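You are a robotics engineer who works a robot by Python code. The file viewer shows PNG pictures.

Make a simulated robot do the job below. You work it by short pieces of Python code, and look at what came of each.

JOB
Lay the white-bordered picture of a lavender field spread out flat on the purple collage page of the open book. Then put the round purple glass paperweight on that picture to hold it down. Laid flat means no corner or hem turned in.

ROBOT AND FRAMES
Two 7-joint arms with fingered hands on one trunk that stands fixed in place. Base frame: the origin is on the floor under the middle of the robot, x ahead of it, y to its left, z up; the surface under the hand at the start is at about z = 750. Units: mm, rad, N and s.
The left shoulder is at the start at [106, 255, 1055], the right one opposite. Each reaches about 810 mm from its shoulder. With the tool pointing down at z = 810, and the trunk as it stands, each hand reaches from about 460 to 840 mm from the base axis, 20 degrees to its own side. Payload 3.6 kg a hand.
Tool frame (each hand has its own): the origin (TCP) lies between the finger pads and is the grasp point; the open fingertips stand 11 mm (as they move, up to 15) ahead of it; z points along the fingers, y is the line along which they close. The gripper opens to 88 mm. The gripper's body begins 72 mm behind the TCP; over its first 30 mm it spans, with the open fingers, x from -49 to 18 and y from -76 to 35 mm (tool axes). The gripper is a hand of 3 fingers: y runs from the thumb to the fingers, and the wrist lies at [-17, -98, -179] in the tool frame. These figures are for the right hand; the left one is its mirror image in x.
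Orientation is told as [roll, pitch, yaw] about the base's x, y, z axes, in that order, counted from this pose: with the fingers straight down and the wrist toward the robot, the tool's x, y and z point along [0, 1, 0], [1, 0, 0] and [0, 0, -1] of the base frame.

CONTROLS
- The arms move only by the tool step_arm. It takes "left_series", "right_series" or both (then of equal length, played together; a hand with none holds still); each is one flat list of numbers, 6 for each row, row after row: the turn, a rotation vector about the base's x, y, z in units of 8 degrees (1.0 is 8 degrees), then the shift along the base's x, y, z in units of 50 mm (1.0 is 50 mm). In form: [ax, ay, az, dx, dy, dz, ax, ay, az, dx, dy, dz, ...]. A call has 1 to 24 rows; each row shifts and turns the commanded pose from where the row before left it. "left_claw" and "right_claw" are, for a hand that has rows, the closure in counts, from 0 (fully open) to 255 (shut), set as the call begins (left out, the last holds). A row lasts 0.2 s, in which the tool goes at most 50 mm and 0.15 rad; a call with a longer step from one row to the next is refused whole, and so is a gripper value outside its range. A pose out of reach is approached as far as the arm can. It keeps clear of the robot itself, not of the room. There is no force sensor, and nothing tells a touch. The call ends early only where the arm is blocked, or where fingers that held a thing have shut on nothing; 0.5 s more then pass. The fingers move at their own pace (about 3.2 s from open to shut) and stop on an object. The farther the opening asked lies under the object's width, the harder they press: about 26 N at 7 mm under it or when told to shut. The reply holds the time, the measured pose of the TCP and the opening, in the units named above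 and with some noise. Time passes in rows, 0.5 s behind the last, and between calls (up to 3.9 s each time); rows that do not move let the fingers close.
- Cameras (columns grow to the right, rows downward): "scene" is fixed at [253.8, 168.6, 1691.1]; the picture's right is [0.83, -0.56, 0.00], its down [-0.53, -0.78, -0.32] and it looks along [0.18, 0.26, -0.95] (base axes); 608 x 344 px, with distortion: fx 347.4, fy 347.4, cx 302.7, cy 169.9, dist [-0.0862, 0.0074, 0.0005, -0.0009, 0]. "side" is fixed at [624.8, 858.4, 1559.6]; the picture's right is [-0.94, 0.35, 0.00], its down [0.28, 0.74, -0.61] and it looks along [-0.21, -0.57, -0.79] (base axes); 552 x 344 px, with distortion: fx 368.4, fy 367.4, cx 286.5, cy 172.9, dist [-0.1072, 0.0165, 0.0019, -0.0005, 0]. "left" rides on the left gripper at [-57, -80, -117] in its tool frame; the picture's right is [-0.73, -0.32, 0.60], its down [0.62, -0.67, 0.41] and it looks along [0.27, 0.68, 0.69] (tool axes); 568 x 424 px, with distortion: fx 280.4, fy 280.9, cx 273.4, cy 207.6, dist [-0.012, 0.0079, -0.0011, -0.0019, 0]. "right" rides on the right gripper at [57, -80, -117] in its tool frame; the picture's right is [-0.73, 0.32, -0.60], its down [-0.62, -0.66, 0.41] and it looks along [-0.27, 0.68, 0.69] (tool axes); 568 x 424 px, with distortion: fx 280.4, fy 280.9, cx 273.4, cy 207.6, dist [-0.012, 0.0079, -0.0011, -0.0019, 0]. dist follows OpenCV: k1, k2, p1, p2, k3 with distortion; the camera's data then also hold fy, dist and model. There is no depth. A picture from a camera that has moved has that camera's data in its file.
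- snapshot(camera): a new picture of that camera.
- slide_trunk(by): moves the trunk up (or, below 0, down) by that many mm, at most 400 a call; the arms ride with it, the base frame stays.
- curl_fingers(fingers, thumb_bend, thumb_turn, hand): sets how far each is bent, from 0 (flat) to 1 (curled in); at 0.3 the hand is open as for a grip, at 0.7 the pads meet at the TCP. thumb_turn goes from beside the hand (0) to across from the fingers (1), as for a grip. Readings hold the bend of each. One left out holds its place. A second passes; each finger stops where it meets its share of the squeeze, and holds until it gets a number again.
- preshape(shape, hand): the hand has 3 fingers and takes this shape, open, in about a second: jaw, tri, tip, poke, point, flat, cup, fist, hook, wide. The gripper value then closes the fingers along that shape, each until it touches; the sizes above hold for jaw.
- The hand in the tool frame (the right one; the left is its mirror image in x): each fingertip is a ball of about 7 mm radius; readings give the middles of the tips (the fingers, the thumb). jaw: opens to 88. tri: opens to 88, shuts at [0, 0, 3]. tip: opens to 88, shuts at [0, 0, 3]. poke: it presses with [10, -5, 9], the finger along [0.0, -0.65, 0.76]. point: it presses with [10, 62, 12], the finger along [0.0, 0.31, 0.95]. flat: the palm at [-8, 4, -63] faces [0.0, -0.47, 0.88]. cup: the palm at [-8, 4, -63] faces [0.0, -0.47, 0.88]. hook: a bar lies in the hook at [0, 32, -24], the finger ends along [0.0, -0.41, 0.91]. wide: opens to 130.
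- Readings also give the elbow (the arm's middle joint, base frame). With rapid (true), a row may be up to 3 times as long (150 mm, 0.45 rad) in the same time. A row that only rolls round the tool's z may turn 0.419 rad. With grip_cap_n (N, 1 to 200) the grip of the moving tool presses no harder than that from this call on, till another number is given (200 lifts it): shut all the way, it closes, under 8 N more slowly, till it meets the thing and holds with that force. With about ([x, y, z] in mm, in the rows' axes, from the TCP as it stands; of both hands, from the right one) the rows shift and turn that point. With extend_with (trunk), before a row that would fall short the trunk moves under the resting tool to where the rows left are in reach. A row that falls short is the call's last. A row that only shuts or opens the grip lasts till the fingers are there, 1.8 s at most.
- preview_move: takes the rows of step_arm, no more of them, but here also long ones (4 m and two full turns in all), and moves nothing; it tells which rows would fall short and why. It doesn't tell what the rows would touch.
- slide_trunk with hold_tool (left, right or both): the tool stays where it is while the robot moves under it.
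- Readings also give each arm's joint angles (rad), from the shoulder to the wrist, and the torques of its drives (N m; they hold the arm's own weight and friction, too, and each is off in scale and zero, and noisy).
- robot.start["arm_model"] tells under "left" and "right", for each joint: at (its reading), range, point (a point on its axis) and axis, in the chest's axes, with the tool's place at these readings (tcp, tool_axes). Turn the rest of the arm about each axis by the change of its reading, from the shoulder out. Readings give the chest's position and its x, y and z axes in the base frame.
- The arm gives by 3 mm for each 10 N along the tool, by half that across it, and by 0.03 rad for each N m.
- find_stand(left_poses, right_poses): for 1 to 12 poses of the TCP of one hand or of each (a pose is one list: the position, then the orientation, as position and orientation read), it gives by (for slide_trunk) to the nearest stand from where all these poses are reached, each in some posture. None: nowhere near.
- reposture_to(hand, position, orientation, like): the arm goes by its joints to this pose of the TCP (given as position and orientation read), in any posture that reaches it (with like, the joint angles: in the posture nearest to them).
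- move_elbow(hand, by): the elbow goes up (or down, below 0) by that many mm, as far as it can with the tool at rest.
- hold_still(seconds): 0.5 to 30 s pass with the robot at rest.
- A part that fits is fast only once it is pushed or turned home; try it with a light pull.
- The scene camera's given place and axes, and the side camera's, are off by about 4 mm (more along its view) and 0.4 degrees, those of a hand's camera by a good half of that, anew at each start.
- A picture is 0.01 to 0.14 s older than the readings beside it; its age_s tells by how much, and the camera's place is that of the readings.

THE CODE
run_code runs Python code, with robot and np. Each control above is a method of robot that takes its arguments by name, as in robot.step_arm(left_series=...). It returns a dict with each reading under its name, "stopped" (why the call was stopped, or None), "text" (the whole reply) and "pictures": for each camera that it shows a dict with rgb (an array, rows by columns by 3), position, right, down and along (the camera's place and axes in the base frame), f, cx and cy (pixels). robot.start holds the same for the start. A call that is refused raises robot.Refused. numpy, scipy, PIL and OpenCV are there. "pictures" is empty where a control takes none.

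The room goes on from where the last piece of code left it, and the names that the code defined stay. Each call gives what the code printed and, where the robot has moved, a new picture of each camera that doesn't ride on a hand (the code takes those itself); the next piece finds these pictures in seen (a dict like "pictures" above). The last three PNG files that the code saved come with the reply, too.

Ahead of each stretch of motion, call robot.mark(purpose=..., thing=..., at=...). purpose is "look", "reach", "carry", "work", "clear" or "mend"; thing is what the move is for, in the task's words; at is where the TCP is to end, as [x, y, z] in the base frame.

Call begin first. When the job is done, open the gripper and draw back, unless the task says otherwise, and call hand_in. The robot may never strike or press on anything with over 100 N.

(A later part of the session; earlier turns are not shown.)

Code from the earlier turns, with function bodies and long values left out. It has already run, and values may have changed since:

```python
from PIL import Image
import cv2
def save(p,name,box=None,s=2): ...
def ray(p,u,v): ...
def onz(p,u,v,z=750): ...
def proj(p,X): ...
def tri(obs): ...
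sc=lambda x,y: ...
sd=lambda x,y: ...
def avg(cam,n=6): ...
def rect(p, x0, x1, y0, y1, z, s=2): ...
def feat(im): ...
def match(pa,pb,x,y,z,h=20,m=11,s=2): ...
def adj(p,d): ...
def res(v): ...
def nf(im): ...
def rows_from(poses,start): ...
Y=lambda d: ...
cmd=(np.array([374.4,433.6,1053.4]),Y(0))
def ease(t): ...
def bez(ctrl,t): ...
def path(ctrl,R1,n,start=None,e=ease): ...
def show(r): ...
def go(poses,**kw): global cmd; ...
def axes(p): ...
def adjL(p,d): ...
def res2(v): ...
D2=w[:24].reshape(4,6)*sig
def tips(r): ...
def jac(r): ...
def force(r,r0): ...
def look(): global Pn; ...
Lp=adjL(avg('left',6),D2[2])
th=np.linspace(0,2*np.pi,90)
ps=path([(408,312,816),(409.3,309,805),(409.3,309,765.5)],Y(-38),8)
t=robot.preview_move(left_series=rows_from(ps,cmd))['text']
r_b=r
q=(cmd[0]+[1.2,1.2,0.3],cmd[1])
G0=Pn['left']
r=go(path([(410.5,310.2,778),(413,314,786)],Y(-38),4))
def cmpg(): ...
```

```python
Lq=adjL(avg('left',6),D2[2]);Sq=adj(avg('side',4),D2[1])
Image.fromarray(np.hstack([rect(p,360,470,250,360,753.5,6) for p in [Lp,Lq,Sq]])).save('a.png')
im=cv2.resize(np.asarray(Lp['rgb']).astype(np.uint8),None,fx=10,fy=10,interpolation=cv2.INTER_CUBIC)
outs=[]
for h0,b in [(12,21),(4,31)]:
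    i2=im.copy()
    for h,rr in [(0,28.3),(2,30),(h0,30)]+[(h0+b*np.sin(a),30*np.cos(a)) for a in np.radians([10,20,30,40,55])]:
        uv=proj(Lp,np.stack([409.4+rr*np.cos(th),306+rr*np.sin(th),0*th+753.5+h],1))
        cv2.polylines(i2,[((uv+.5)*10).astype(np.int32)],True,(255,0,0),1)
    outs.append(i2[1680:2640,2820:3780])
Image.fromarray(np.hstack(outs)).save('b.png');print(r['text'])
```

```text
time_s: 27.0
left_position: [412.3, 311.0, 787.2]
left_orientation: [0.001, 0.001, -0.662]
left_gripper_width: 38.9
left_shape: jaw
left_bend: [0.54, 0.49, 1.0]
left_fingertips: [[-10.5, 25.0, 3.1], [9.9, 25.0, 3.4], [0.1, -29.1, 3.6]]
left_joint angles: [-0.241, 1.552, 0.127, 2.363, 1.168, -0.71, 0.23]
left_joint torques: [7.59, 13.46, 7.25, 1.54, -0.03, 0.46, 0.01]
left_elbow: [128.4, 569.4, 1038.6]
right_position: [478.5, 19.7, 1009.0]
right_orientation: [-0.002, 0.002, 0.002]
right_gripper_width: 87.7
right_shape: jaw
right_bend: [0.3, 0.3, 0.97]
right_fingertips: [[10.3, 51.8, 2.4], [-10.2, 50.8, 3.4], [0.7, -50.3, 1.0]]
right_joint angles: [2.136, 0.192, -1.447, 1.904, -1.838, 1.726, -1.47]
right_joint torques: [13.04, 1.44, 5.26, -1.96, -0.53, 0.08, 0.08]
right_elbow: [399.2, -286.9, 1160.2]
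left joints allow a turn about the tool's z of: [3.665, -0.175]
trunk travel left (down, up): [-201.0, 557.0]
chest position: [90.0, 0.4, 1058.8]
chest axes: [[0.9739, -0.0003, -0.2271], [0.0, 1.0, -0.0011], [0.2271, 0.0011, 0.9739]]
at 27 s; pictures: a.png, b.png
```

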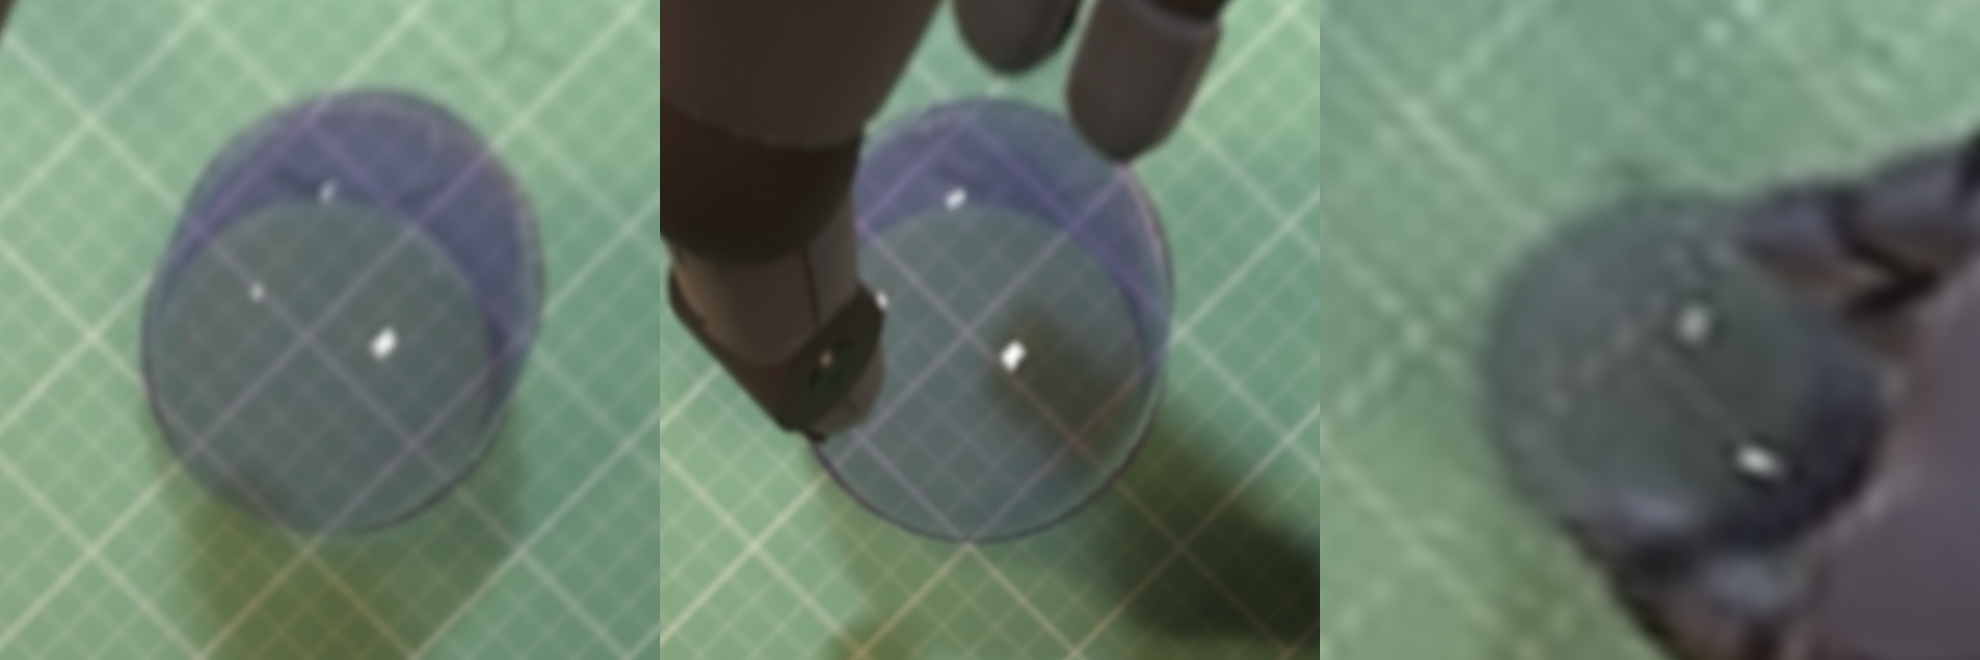

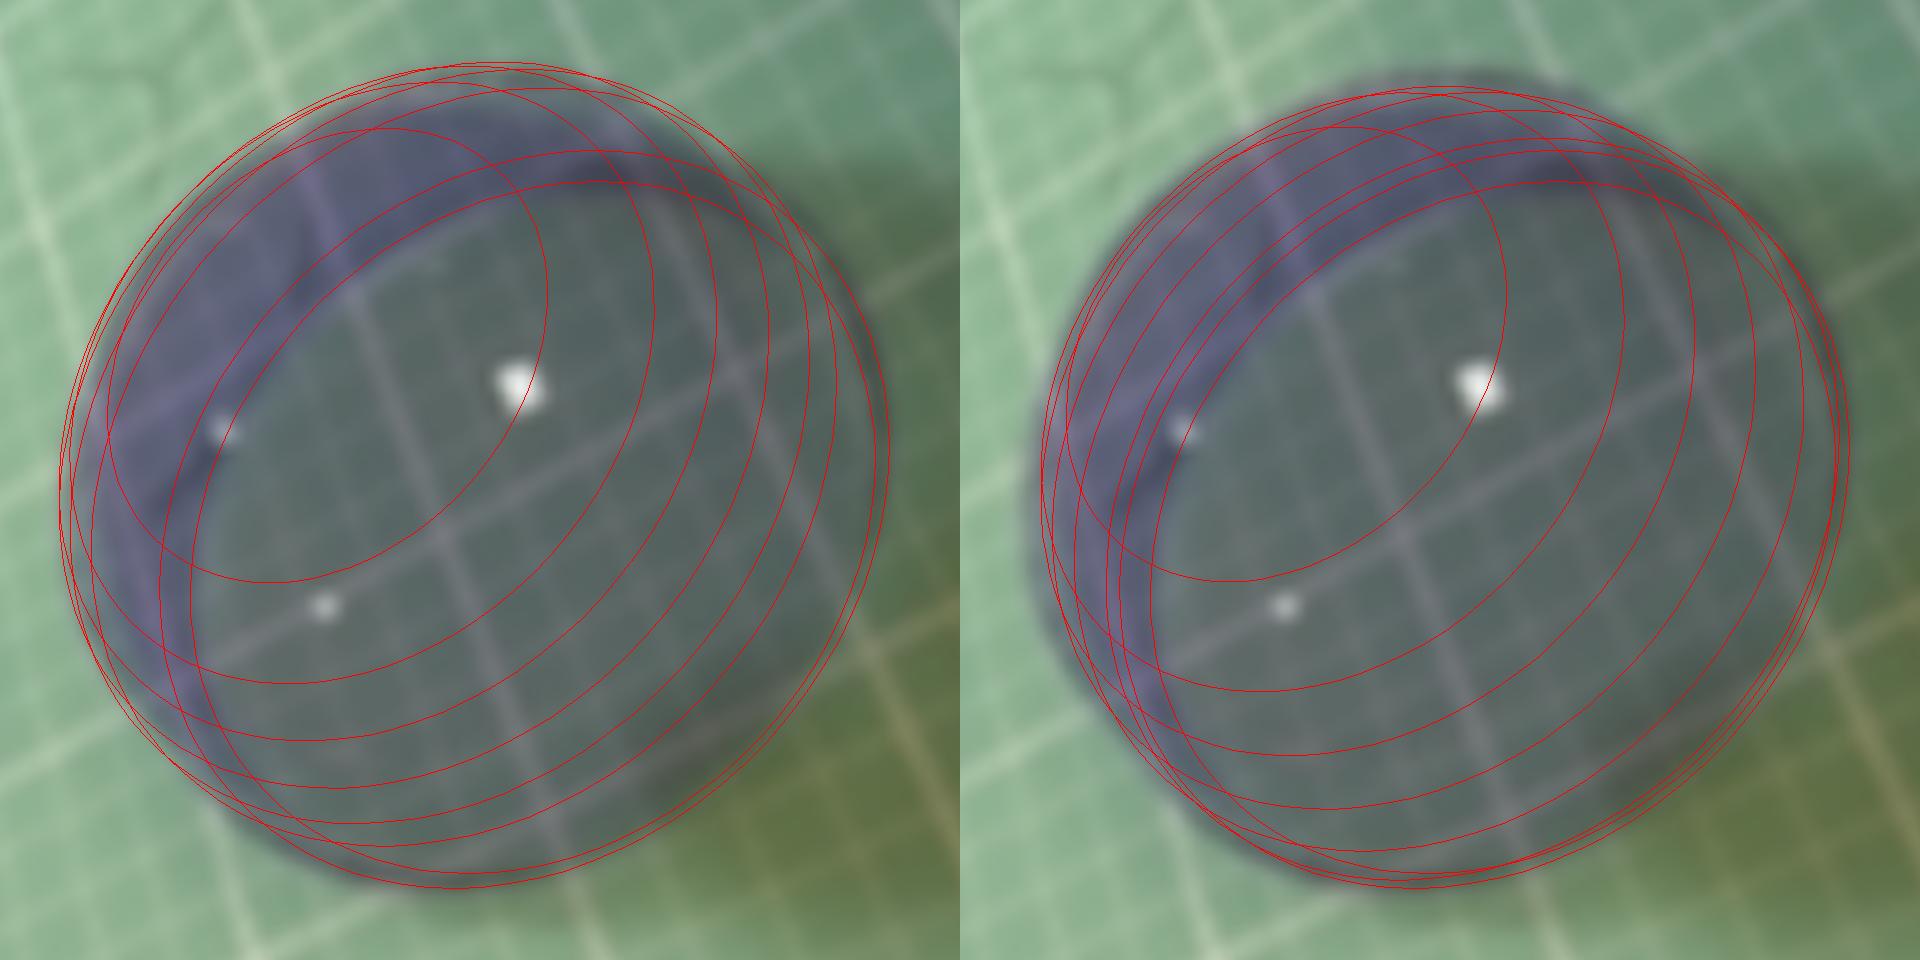

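```python
robot.mark(purpose='mend',thing='round purple glass paperweight',at=[408.3,307.7,765])
s=(np.array([411.5,313,787]),cmd[1])
r=go([(cmd[0],cmd[1]),(np.array([412.3,313.5,786.7]),cmd[1]),s]+path([(408.7,311.3,781),(408.7,311.3,763.5)],Y(-38),5,start=s),left_claw=35)
print(force(r,r_b),tips(r));r_c=r
look();cmpg()
```

```text
cmd [408.7 311.3 763.5]
stopped None
time_s 29.5
left_position [408.7, 308.7, 764.6]
left_orientation [0.002, 0.001, -0.662]
left_gripper_width 75.6
left_bend [0.36, 0.36, 0.98]
left_fingertips [[-9.9, 45.6, 3.4], [9.7, 45.2, 3.1], [-0.4, -46.2, 1.7]]
left_joint angles [-0.368, 1.676, 0.108, 2.354, 1.014, -0.548, 0.394]
left_joint torques [8.22, 10.92, 6.49, 1.13, -0.11, 0.52, 0.01]
left_elbow [149.6, 564.7, 1069.4]
chest position [89.9, 1.1, 1056.0]
[-1.2  0.5  1.5] [[438.6 272.9 761.1]
 [450.3 288.6 761.5]
 [372.  336.8 762.9]]
at 30 s; pictures: scene, side, a.png, b.png, c.png
```

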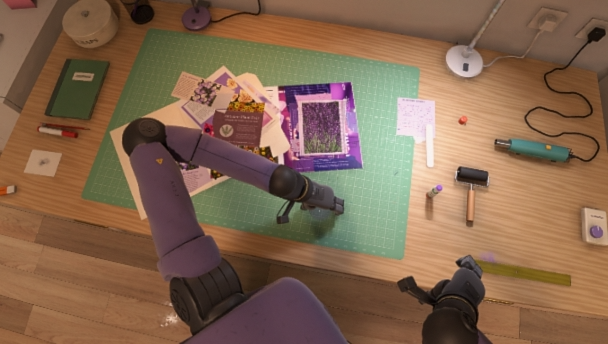

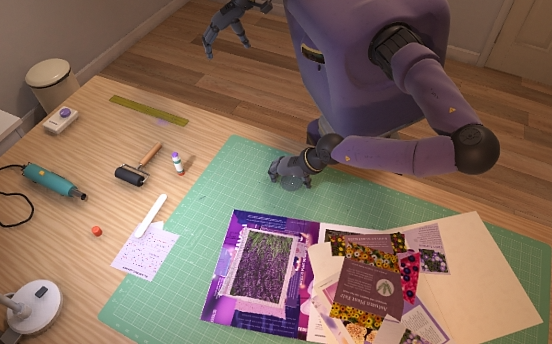

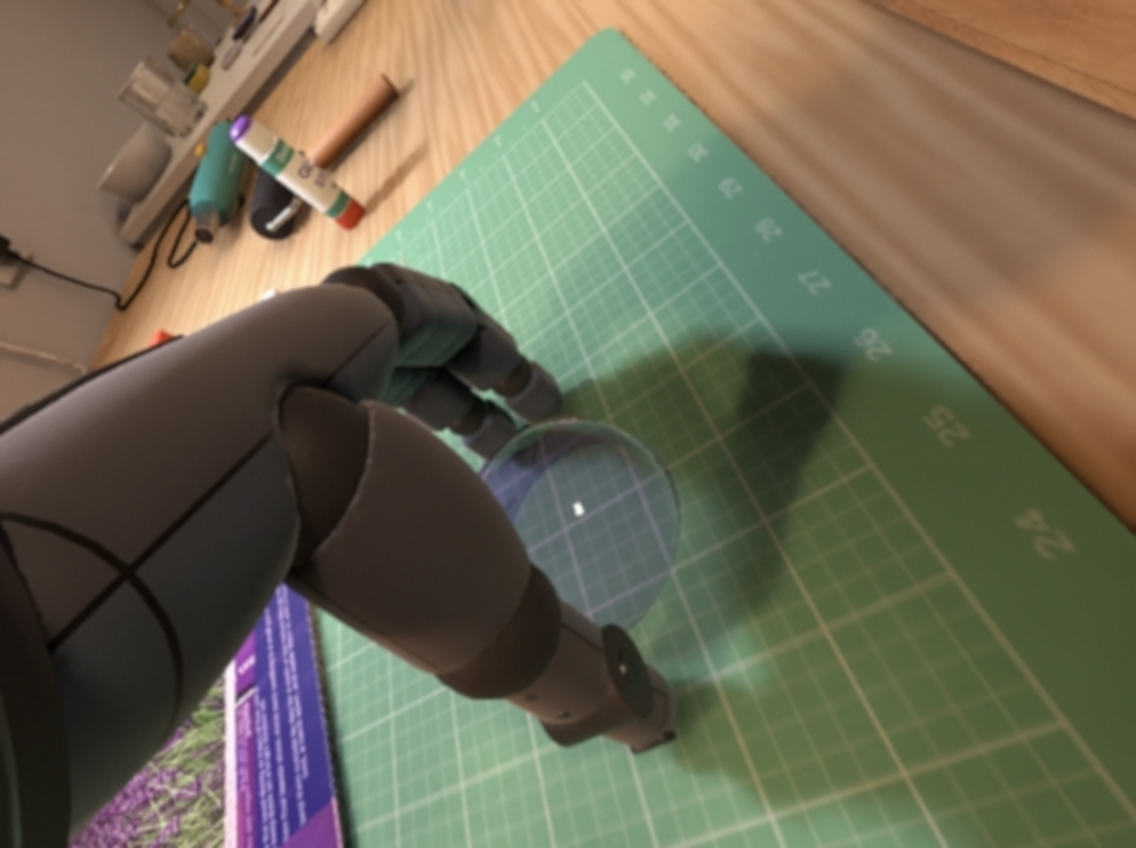

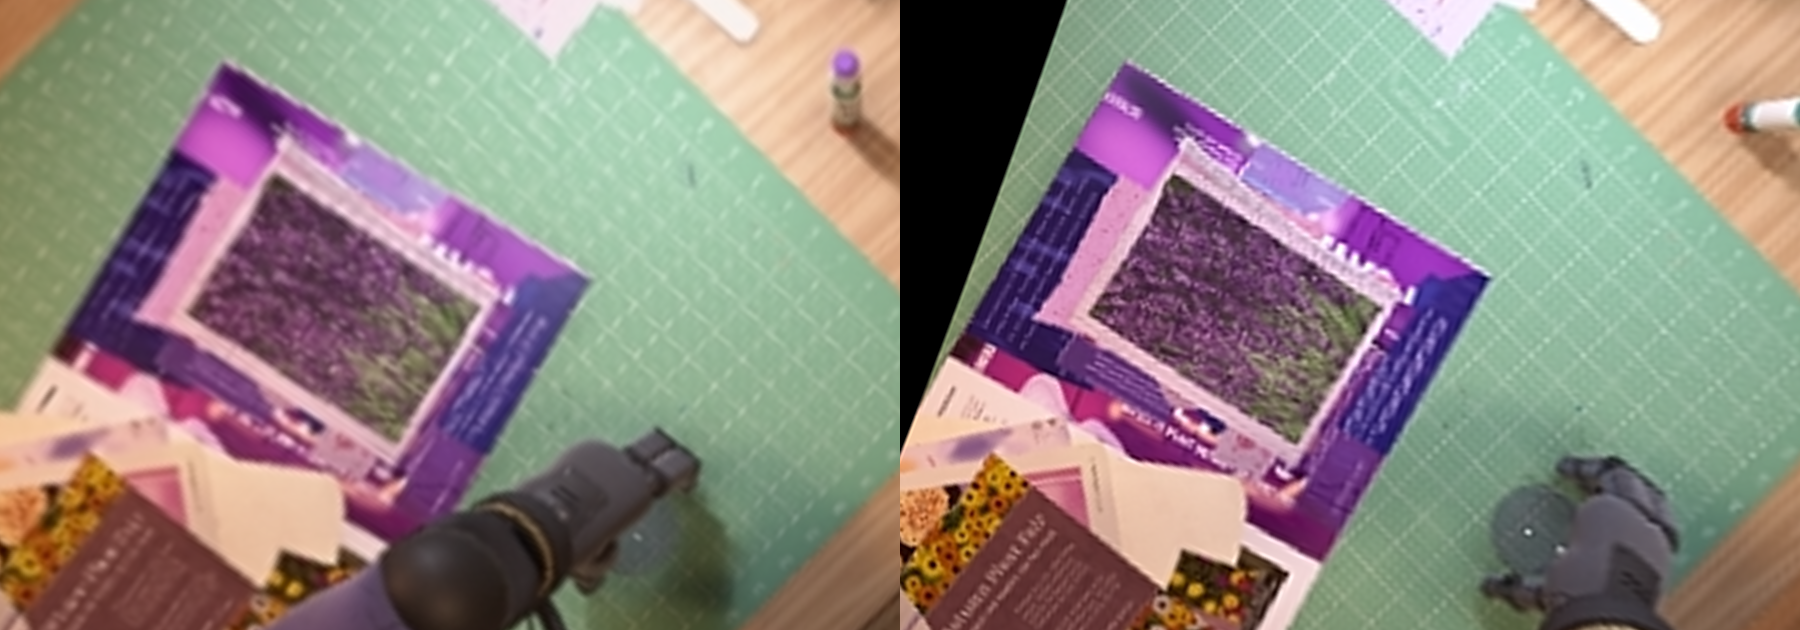

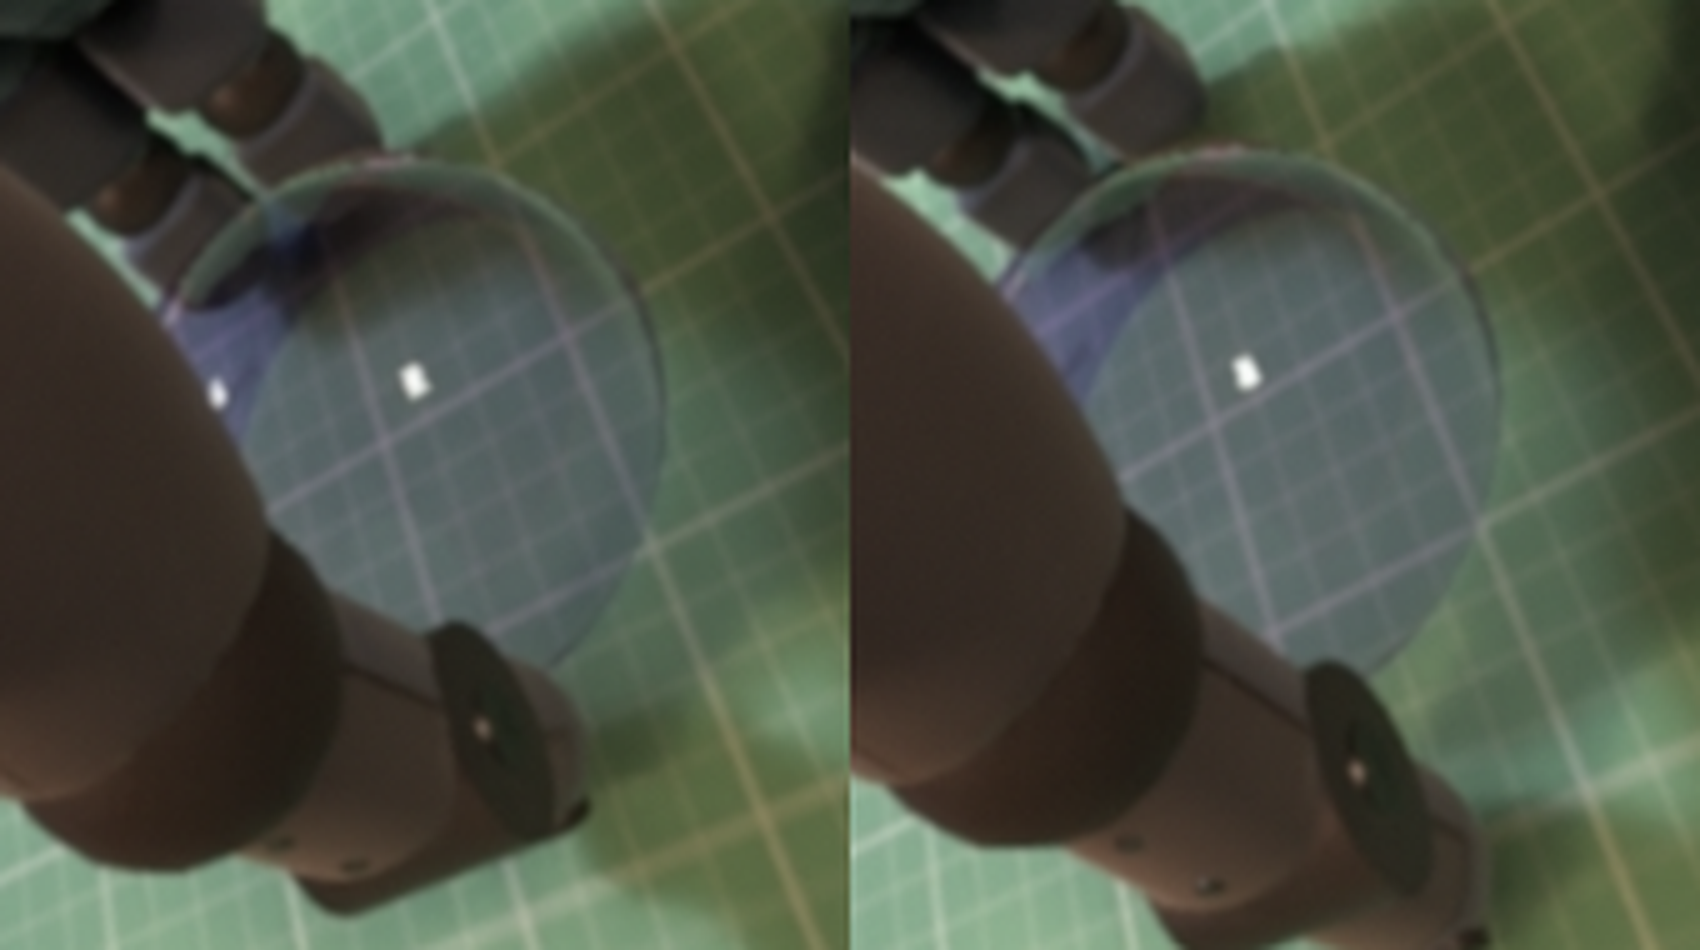

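```python
q=(cmd[0]+[-0.3,-0.5,-0.7],cmd[1])
r=go([q]*7,left_claw=255,grip_cap_n=26);print(force(r,r_c),tips(r))
look();cmpg();G1=Pn['left']
```

```text
cmd [408.4 310.8 762.8]
stopped None
time_s 32.1
left_position [409.6, 307.4, 764.5]
left_orientation [0.002, 0.003, -0.662]
left_gripper_width 48.5
left_bend [0.46, 0.49, 1.0]
left_fingertips [[-9.9, 33.4, 2.8], [10.4, 34.2, 2.9], [0.3, -34.6, 2.5]]
left_joint angles [-0.386, 1.684, 0.12, 2.354, 1.005, -0.543, 0.408]
left_joint torques [7.48, 11.35, 6.33, 1.17, -0.11, 0.55, 0.02]
left_elbow [148.4, 560.7, 1068.9]
chest position [89.8, 1.0, 1056.0]
[-0.6  0.8  1.6] [[429.9 279.1 761.6]
 [443.  294.6 761.5]
 [382.5 328.9 762.1]]
at 32 s; pictures: scene, side, a.png, b.png, c.png
```

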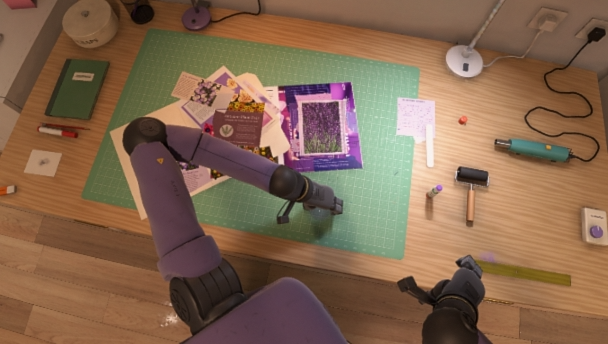

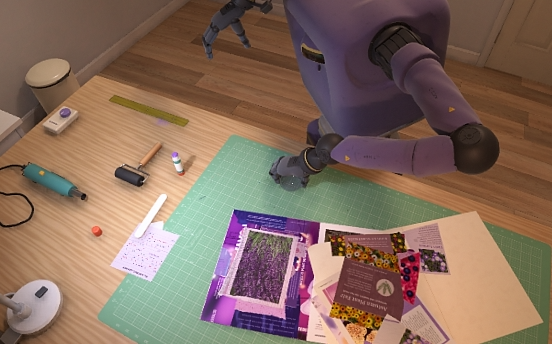

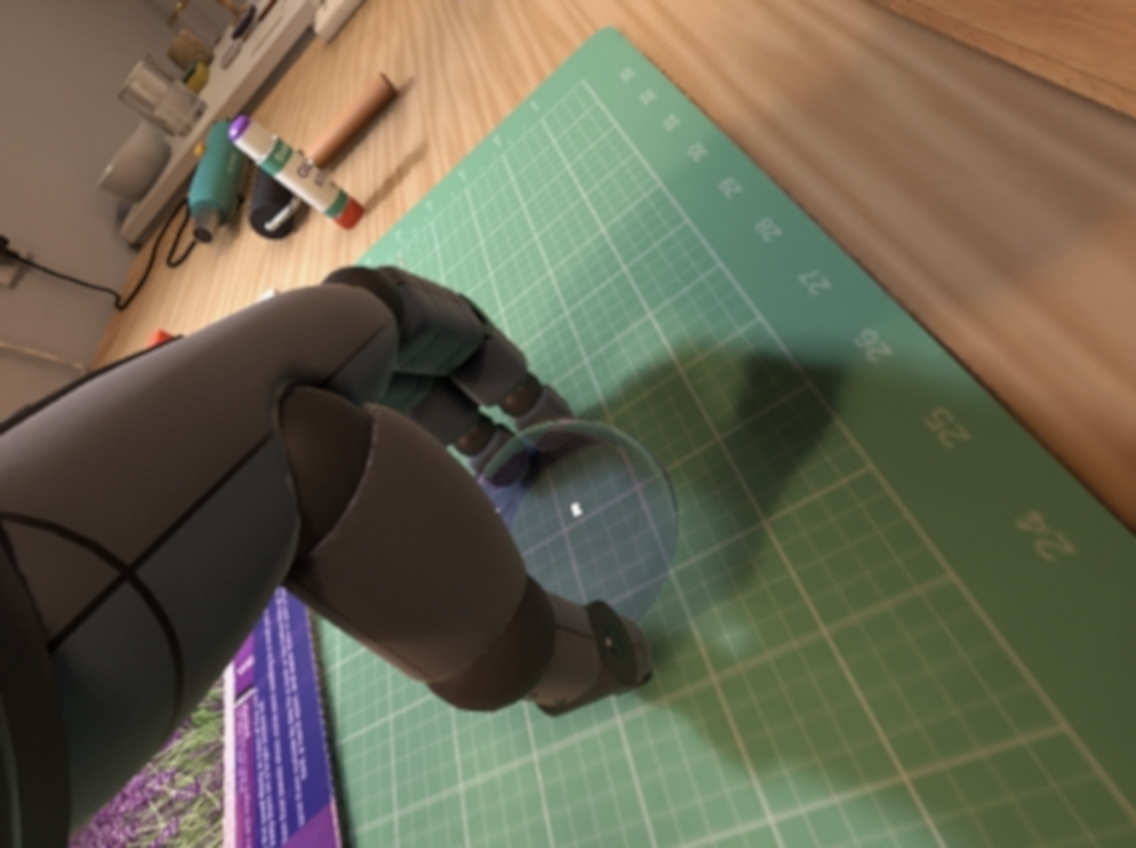

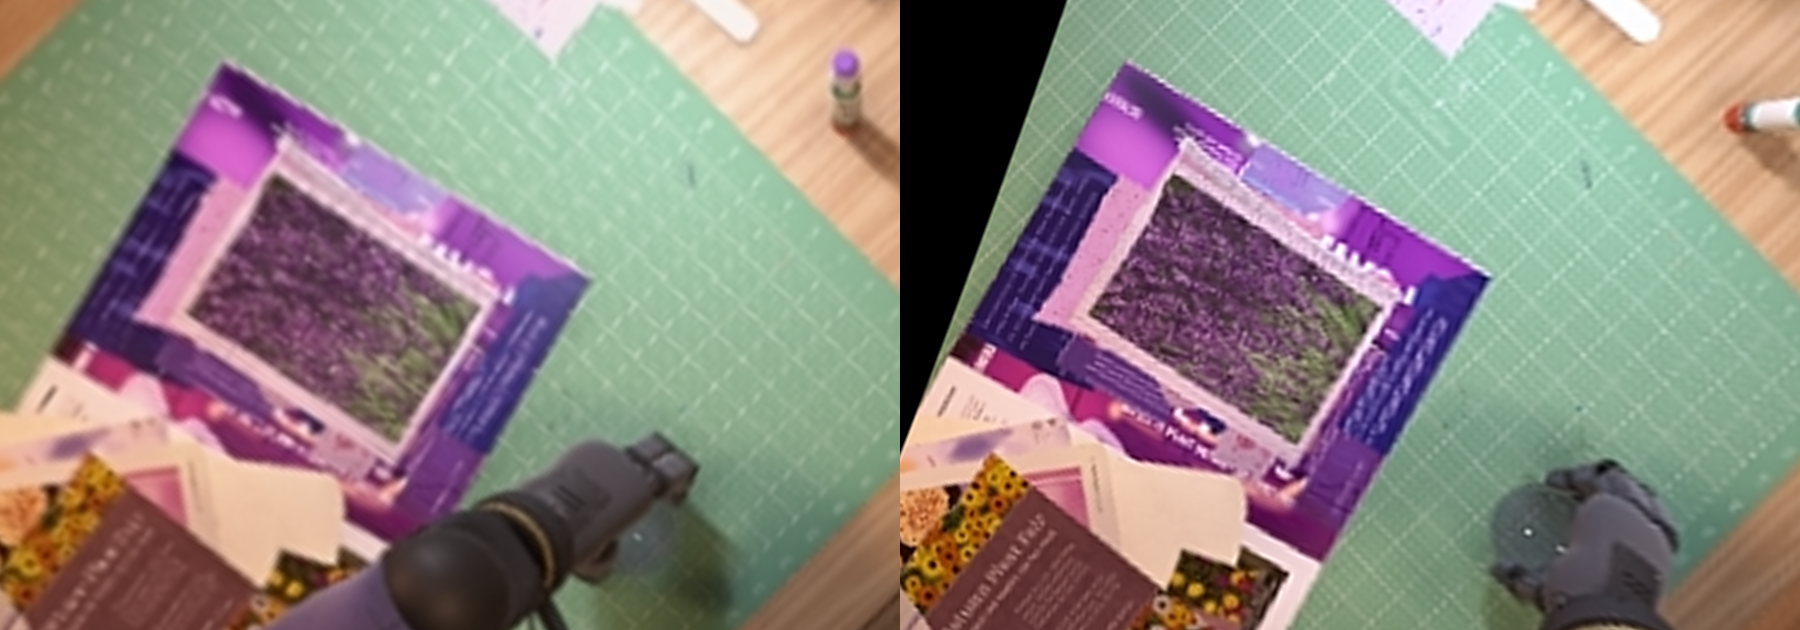

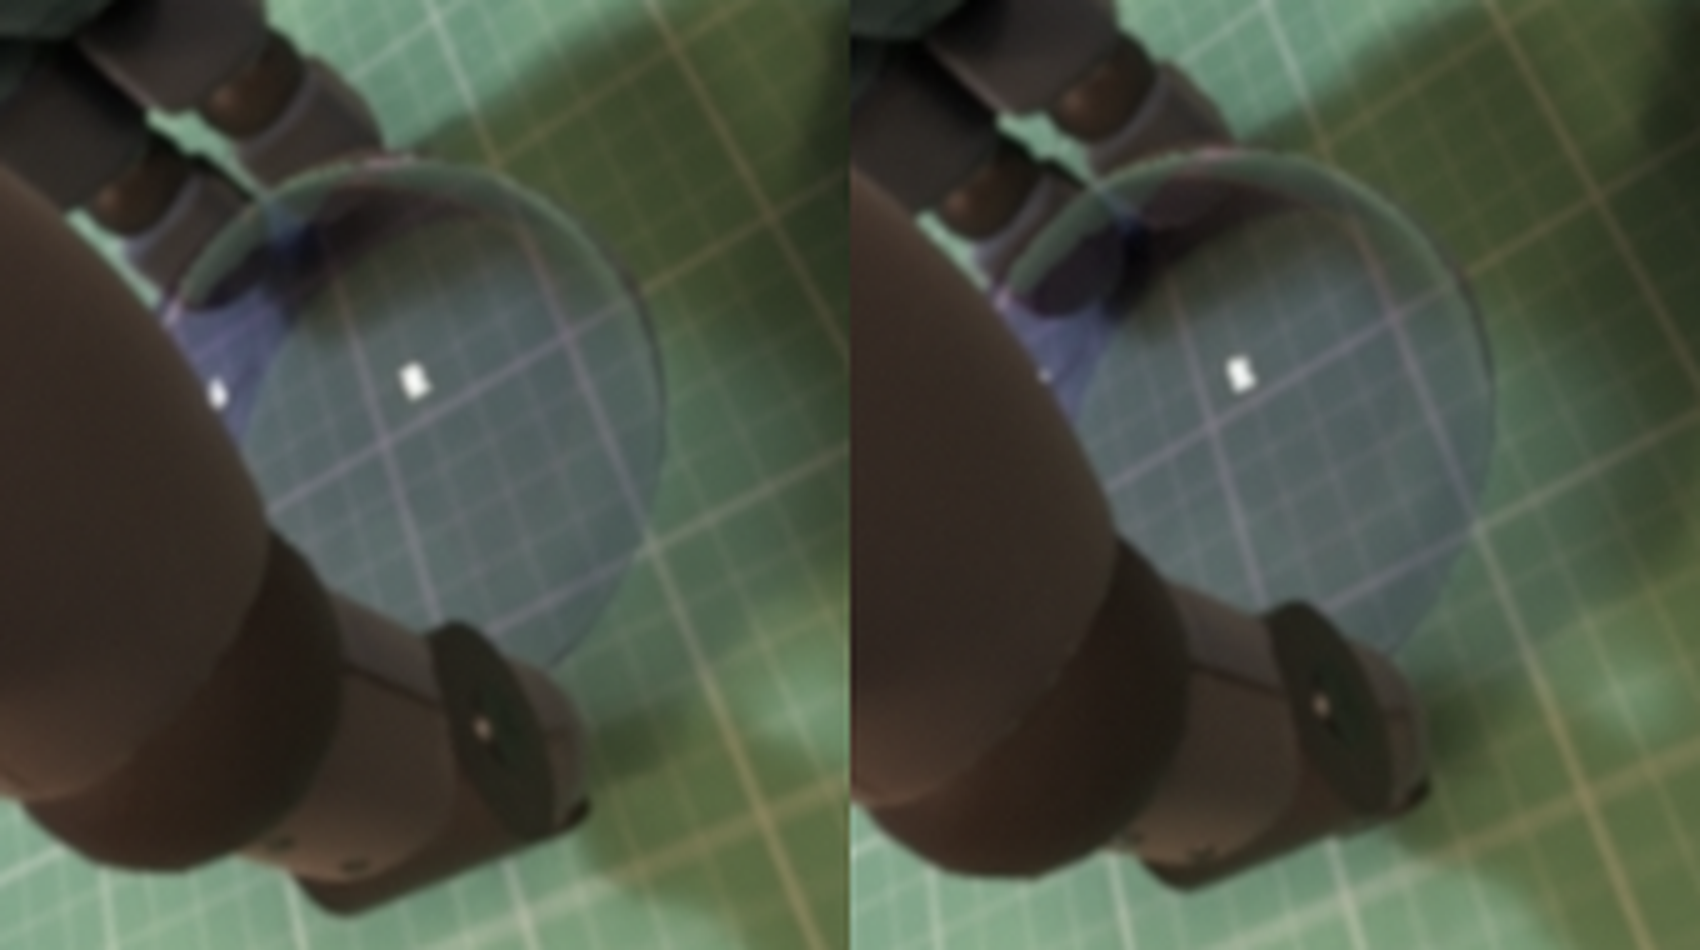

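```python
G0=G1
robot.mark(purpose='carry',thing='round purple glass paperweight',at=[554,506,768])
r=go(path([cmd[0]+[0,0,14]],cmd[1],4))
look();cmpg()
```

```text
cmd [408.4 310.8 776.8]
stopped None
time_s 33.4
left_position [409.5, 308.8, 779.0]
left_orientation [0.001, 0.003, -0.662]
left_gripper_width 47.8
left_bend [0.46, 0.49, 1.0]
left_fingertips [[-9.9, 33.4, 2.8], [10.4, 34.2, 2.9], [-0.3, -34.1, 3.4]]
left_joint angles [-0.288, 1.569, 0.131, 2.37, 1.115, -0.677, 0.271]
left_joint torques [8.41, 11.8, 7.86, 1.82, -0.04, 0.72, 0.03]
left_elbow [131.6, 566.4, 1044.2]
chest position [91.3, 2.2, 1057.8]
at 33 s; pictures: scene, side, a.png, b.png, c.png
```

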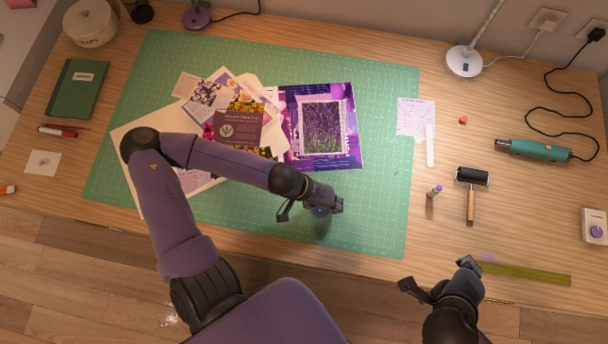

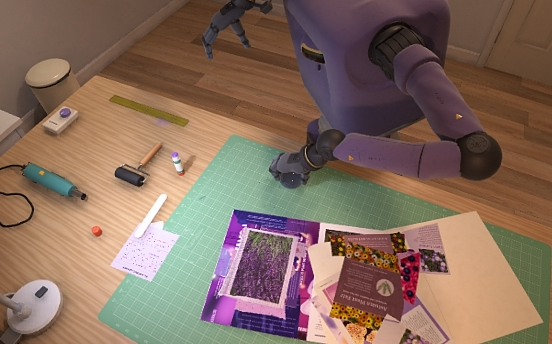

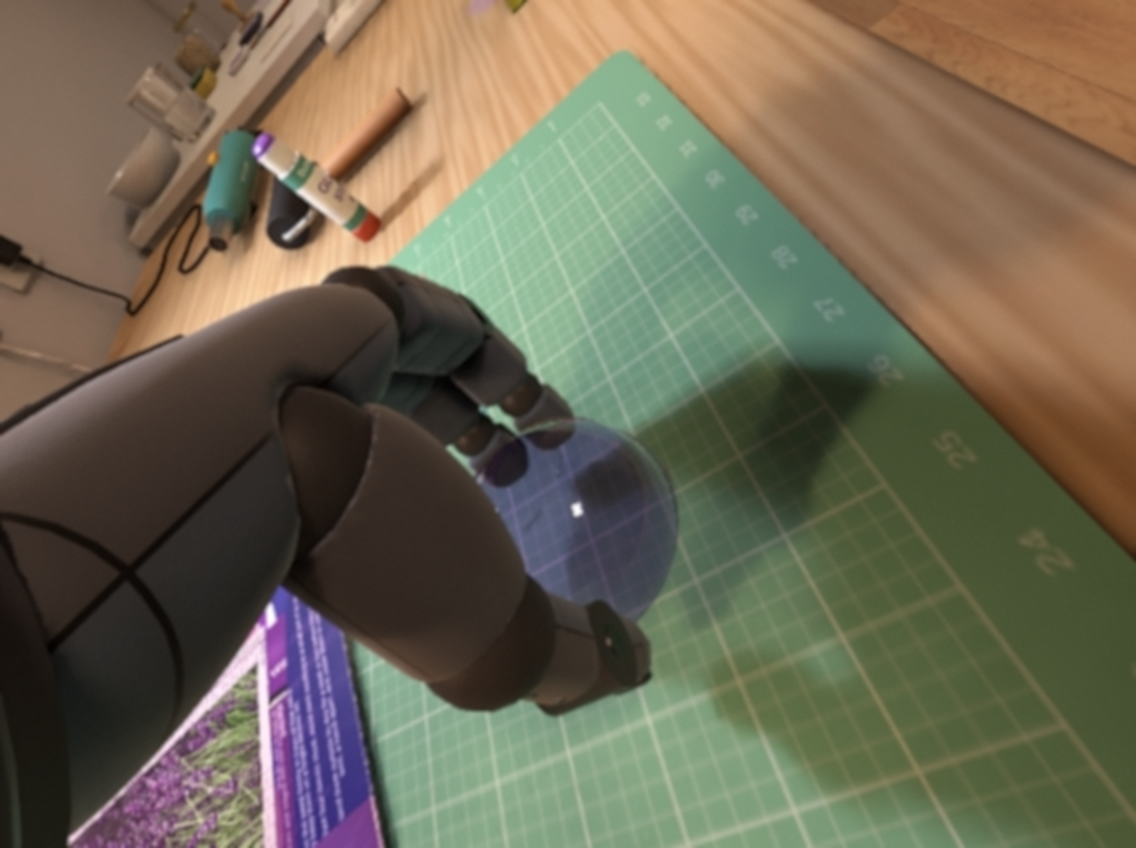

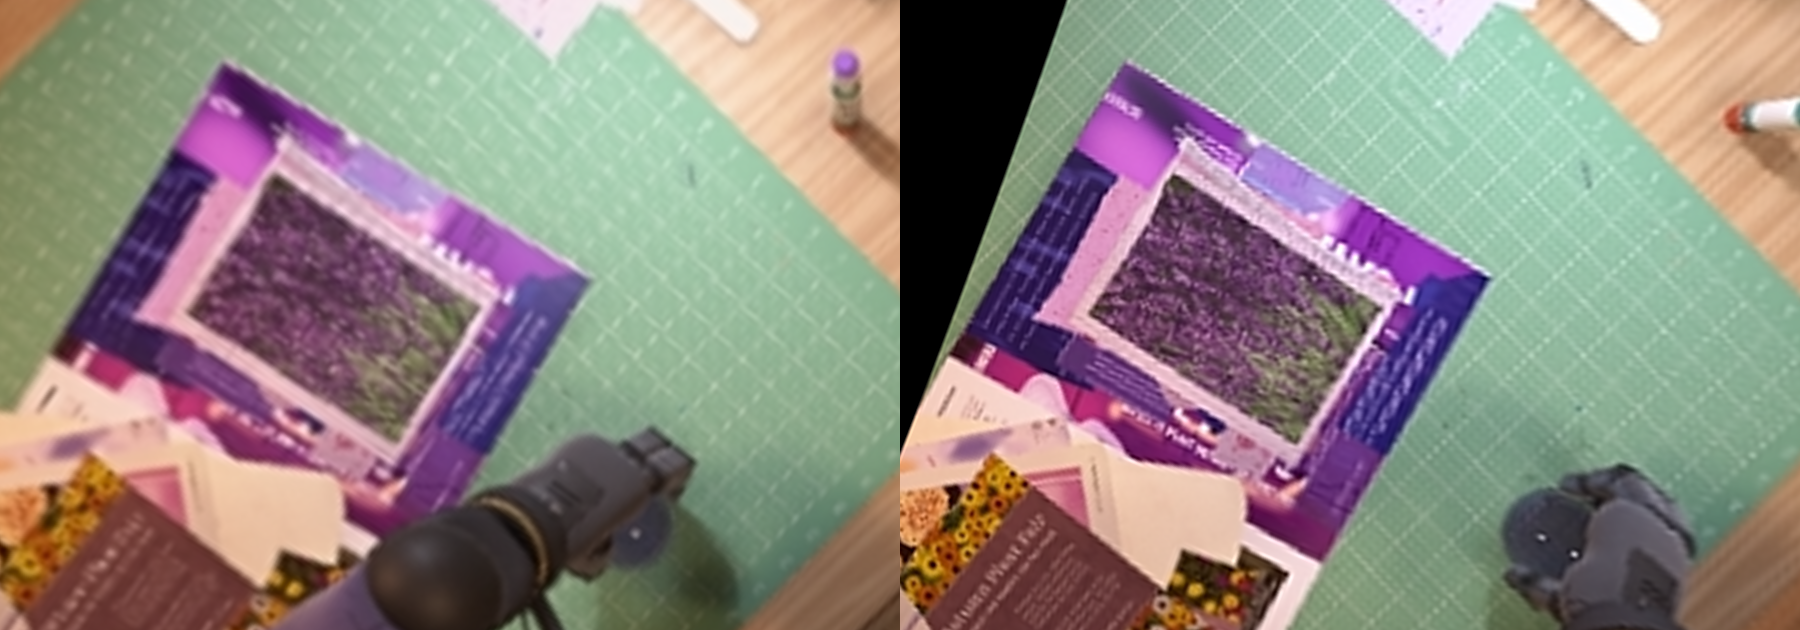

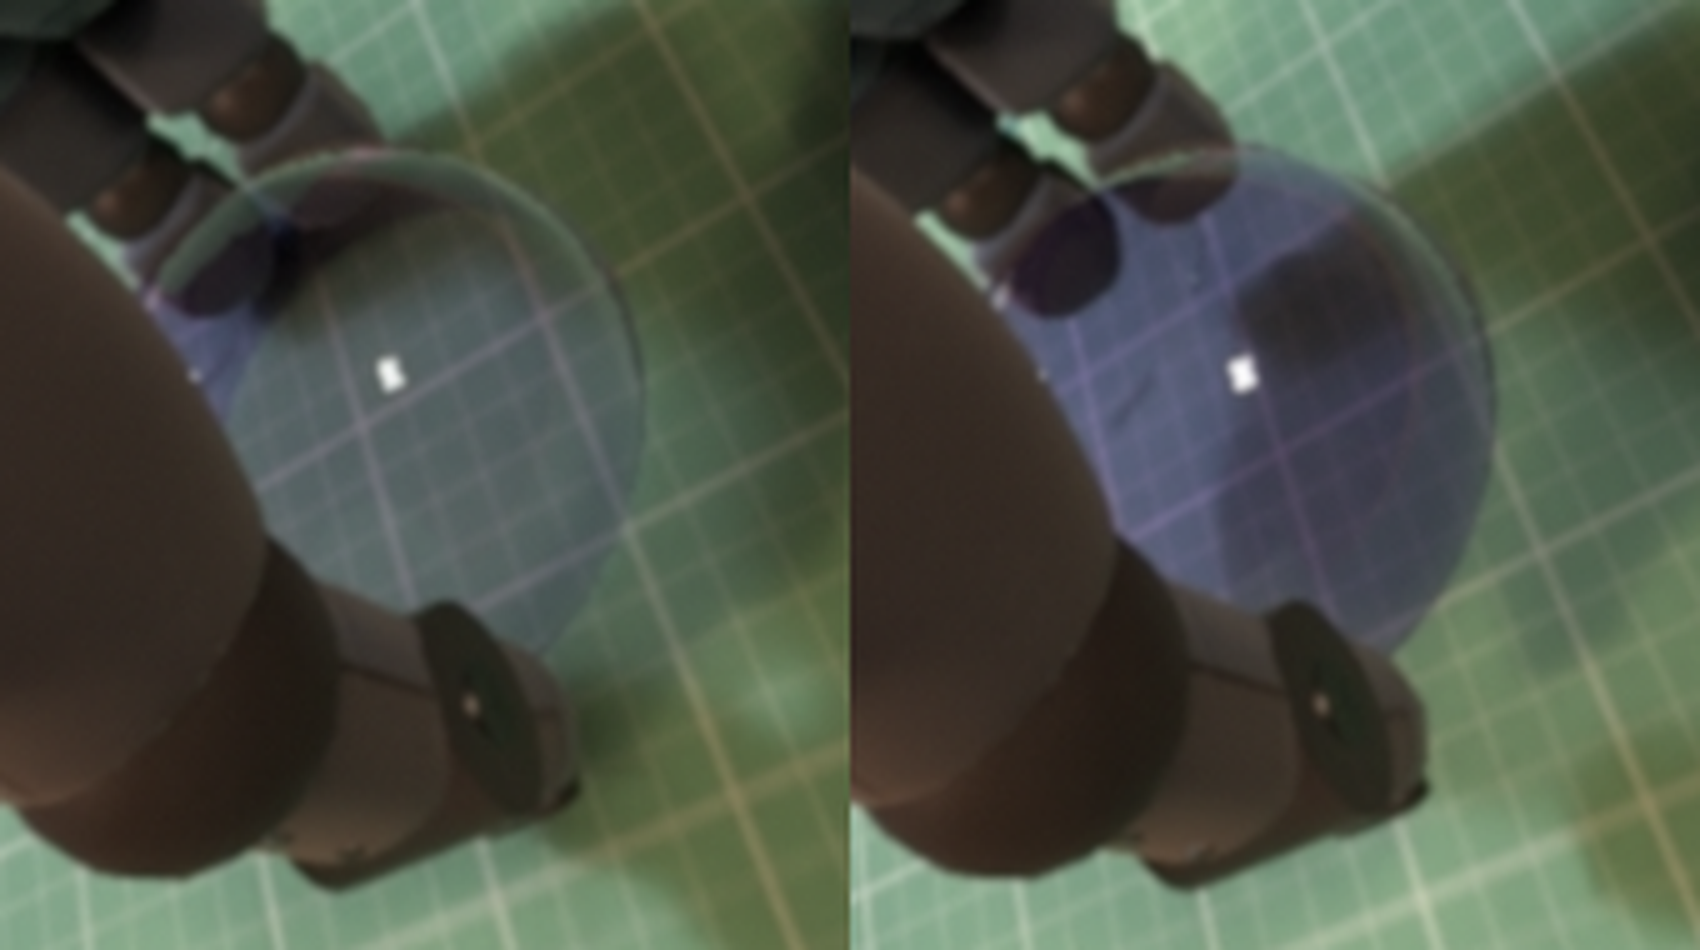

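```python
ps=path([(420,326,805),(554,508.5,810),(554,508.5,790),(554,508.5,767.5)],Y(-28),14)
t=robot.preview_move(left_series=rows_from(ps,cmd))['text'];print(t)
if 'every row' in t:
    r=go(ps);print(tips(r));r_d=r
    look();cmpg()
```

```text
every row is in reach
left fingertips at the last pose, as now bent (base frame): [[578.0, 481.0, 766.0], [588.0, 499.0, 766.0], [524.0, 522.0, 766.0]]
cmd [554.  508.5 767.5]
stopped None
time_s 37.2
left_position [552.8, 504.6, 768.7]
left_orientation [0.002, -0.002, -0.491]
left_gripper_width 47.8
left_bend [0.46, 0.49, 1.0]
left_fingertips [[-9.9, 33.4, 2.8], [9.7, 33.4, 3.0], [-0.3, -34.1, 3.4]]
left_joint angles [-0.822, 1.881, 0.532, 1.447, 2.361, -0.527, -0.852]
left_joint torques [14.03, 8.88, 8.26, -1.64, 0.22, 0.52, 0.09]
left_elbow [213.2, 549.0, 1084.7]
chest position [91.0, 0.6, 1056.3]
[[577.6 480.1 765.9]
 [586.8 497.4 765.8]
 [522.6 520.4 765.2]]
at 37 s; pictures: scene, side, a.png, b.png, c.png
```

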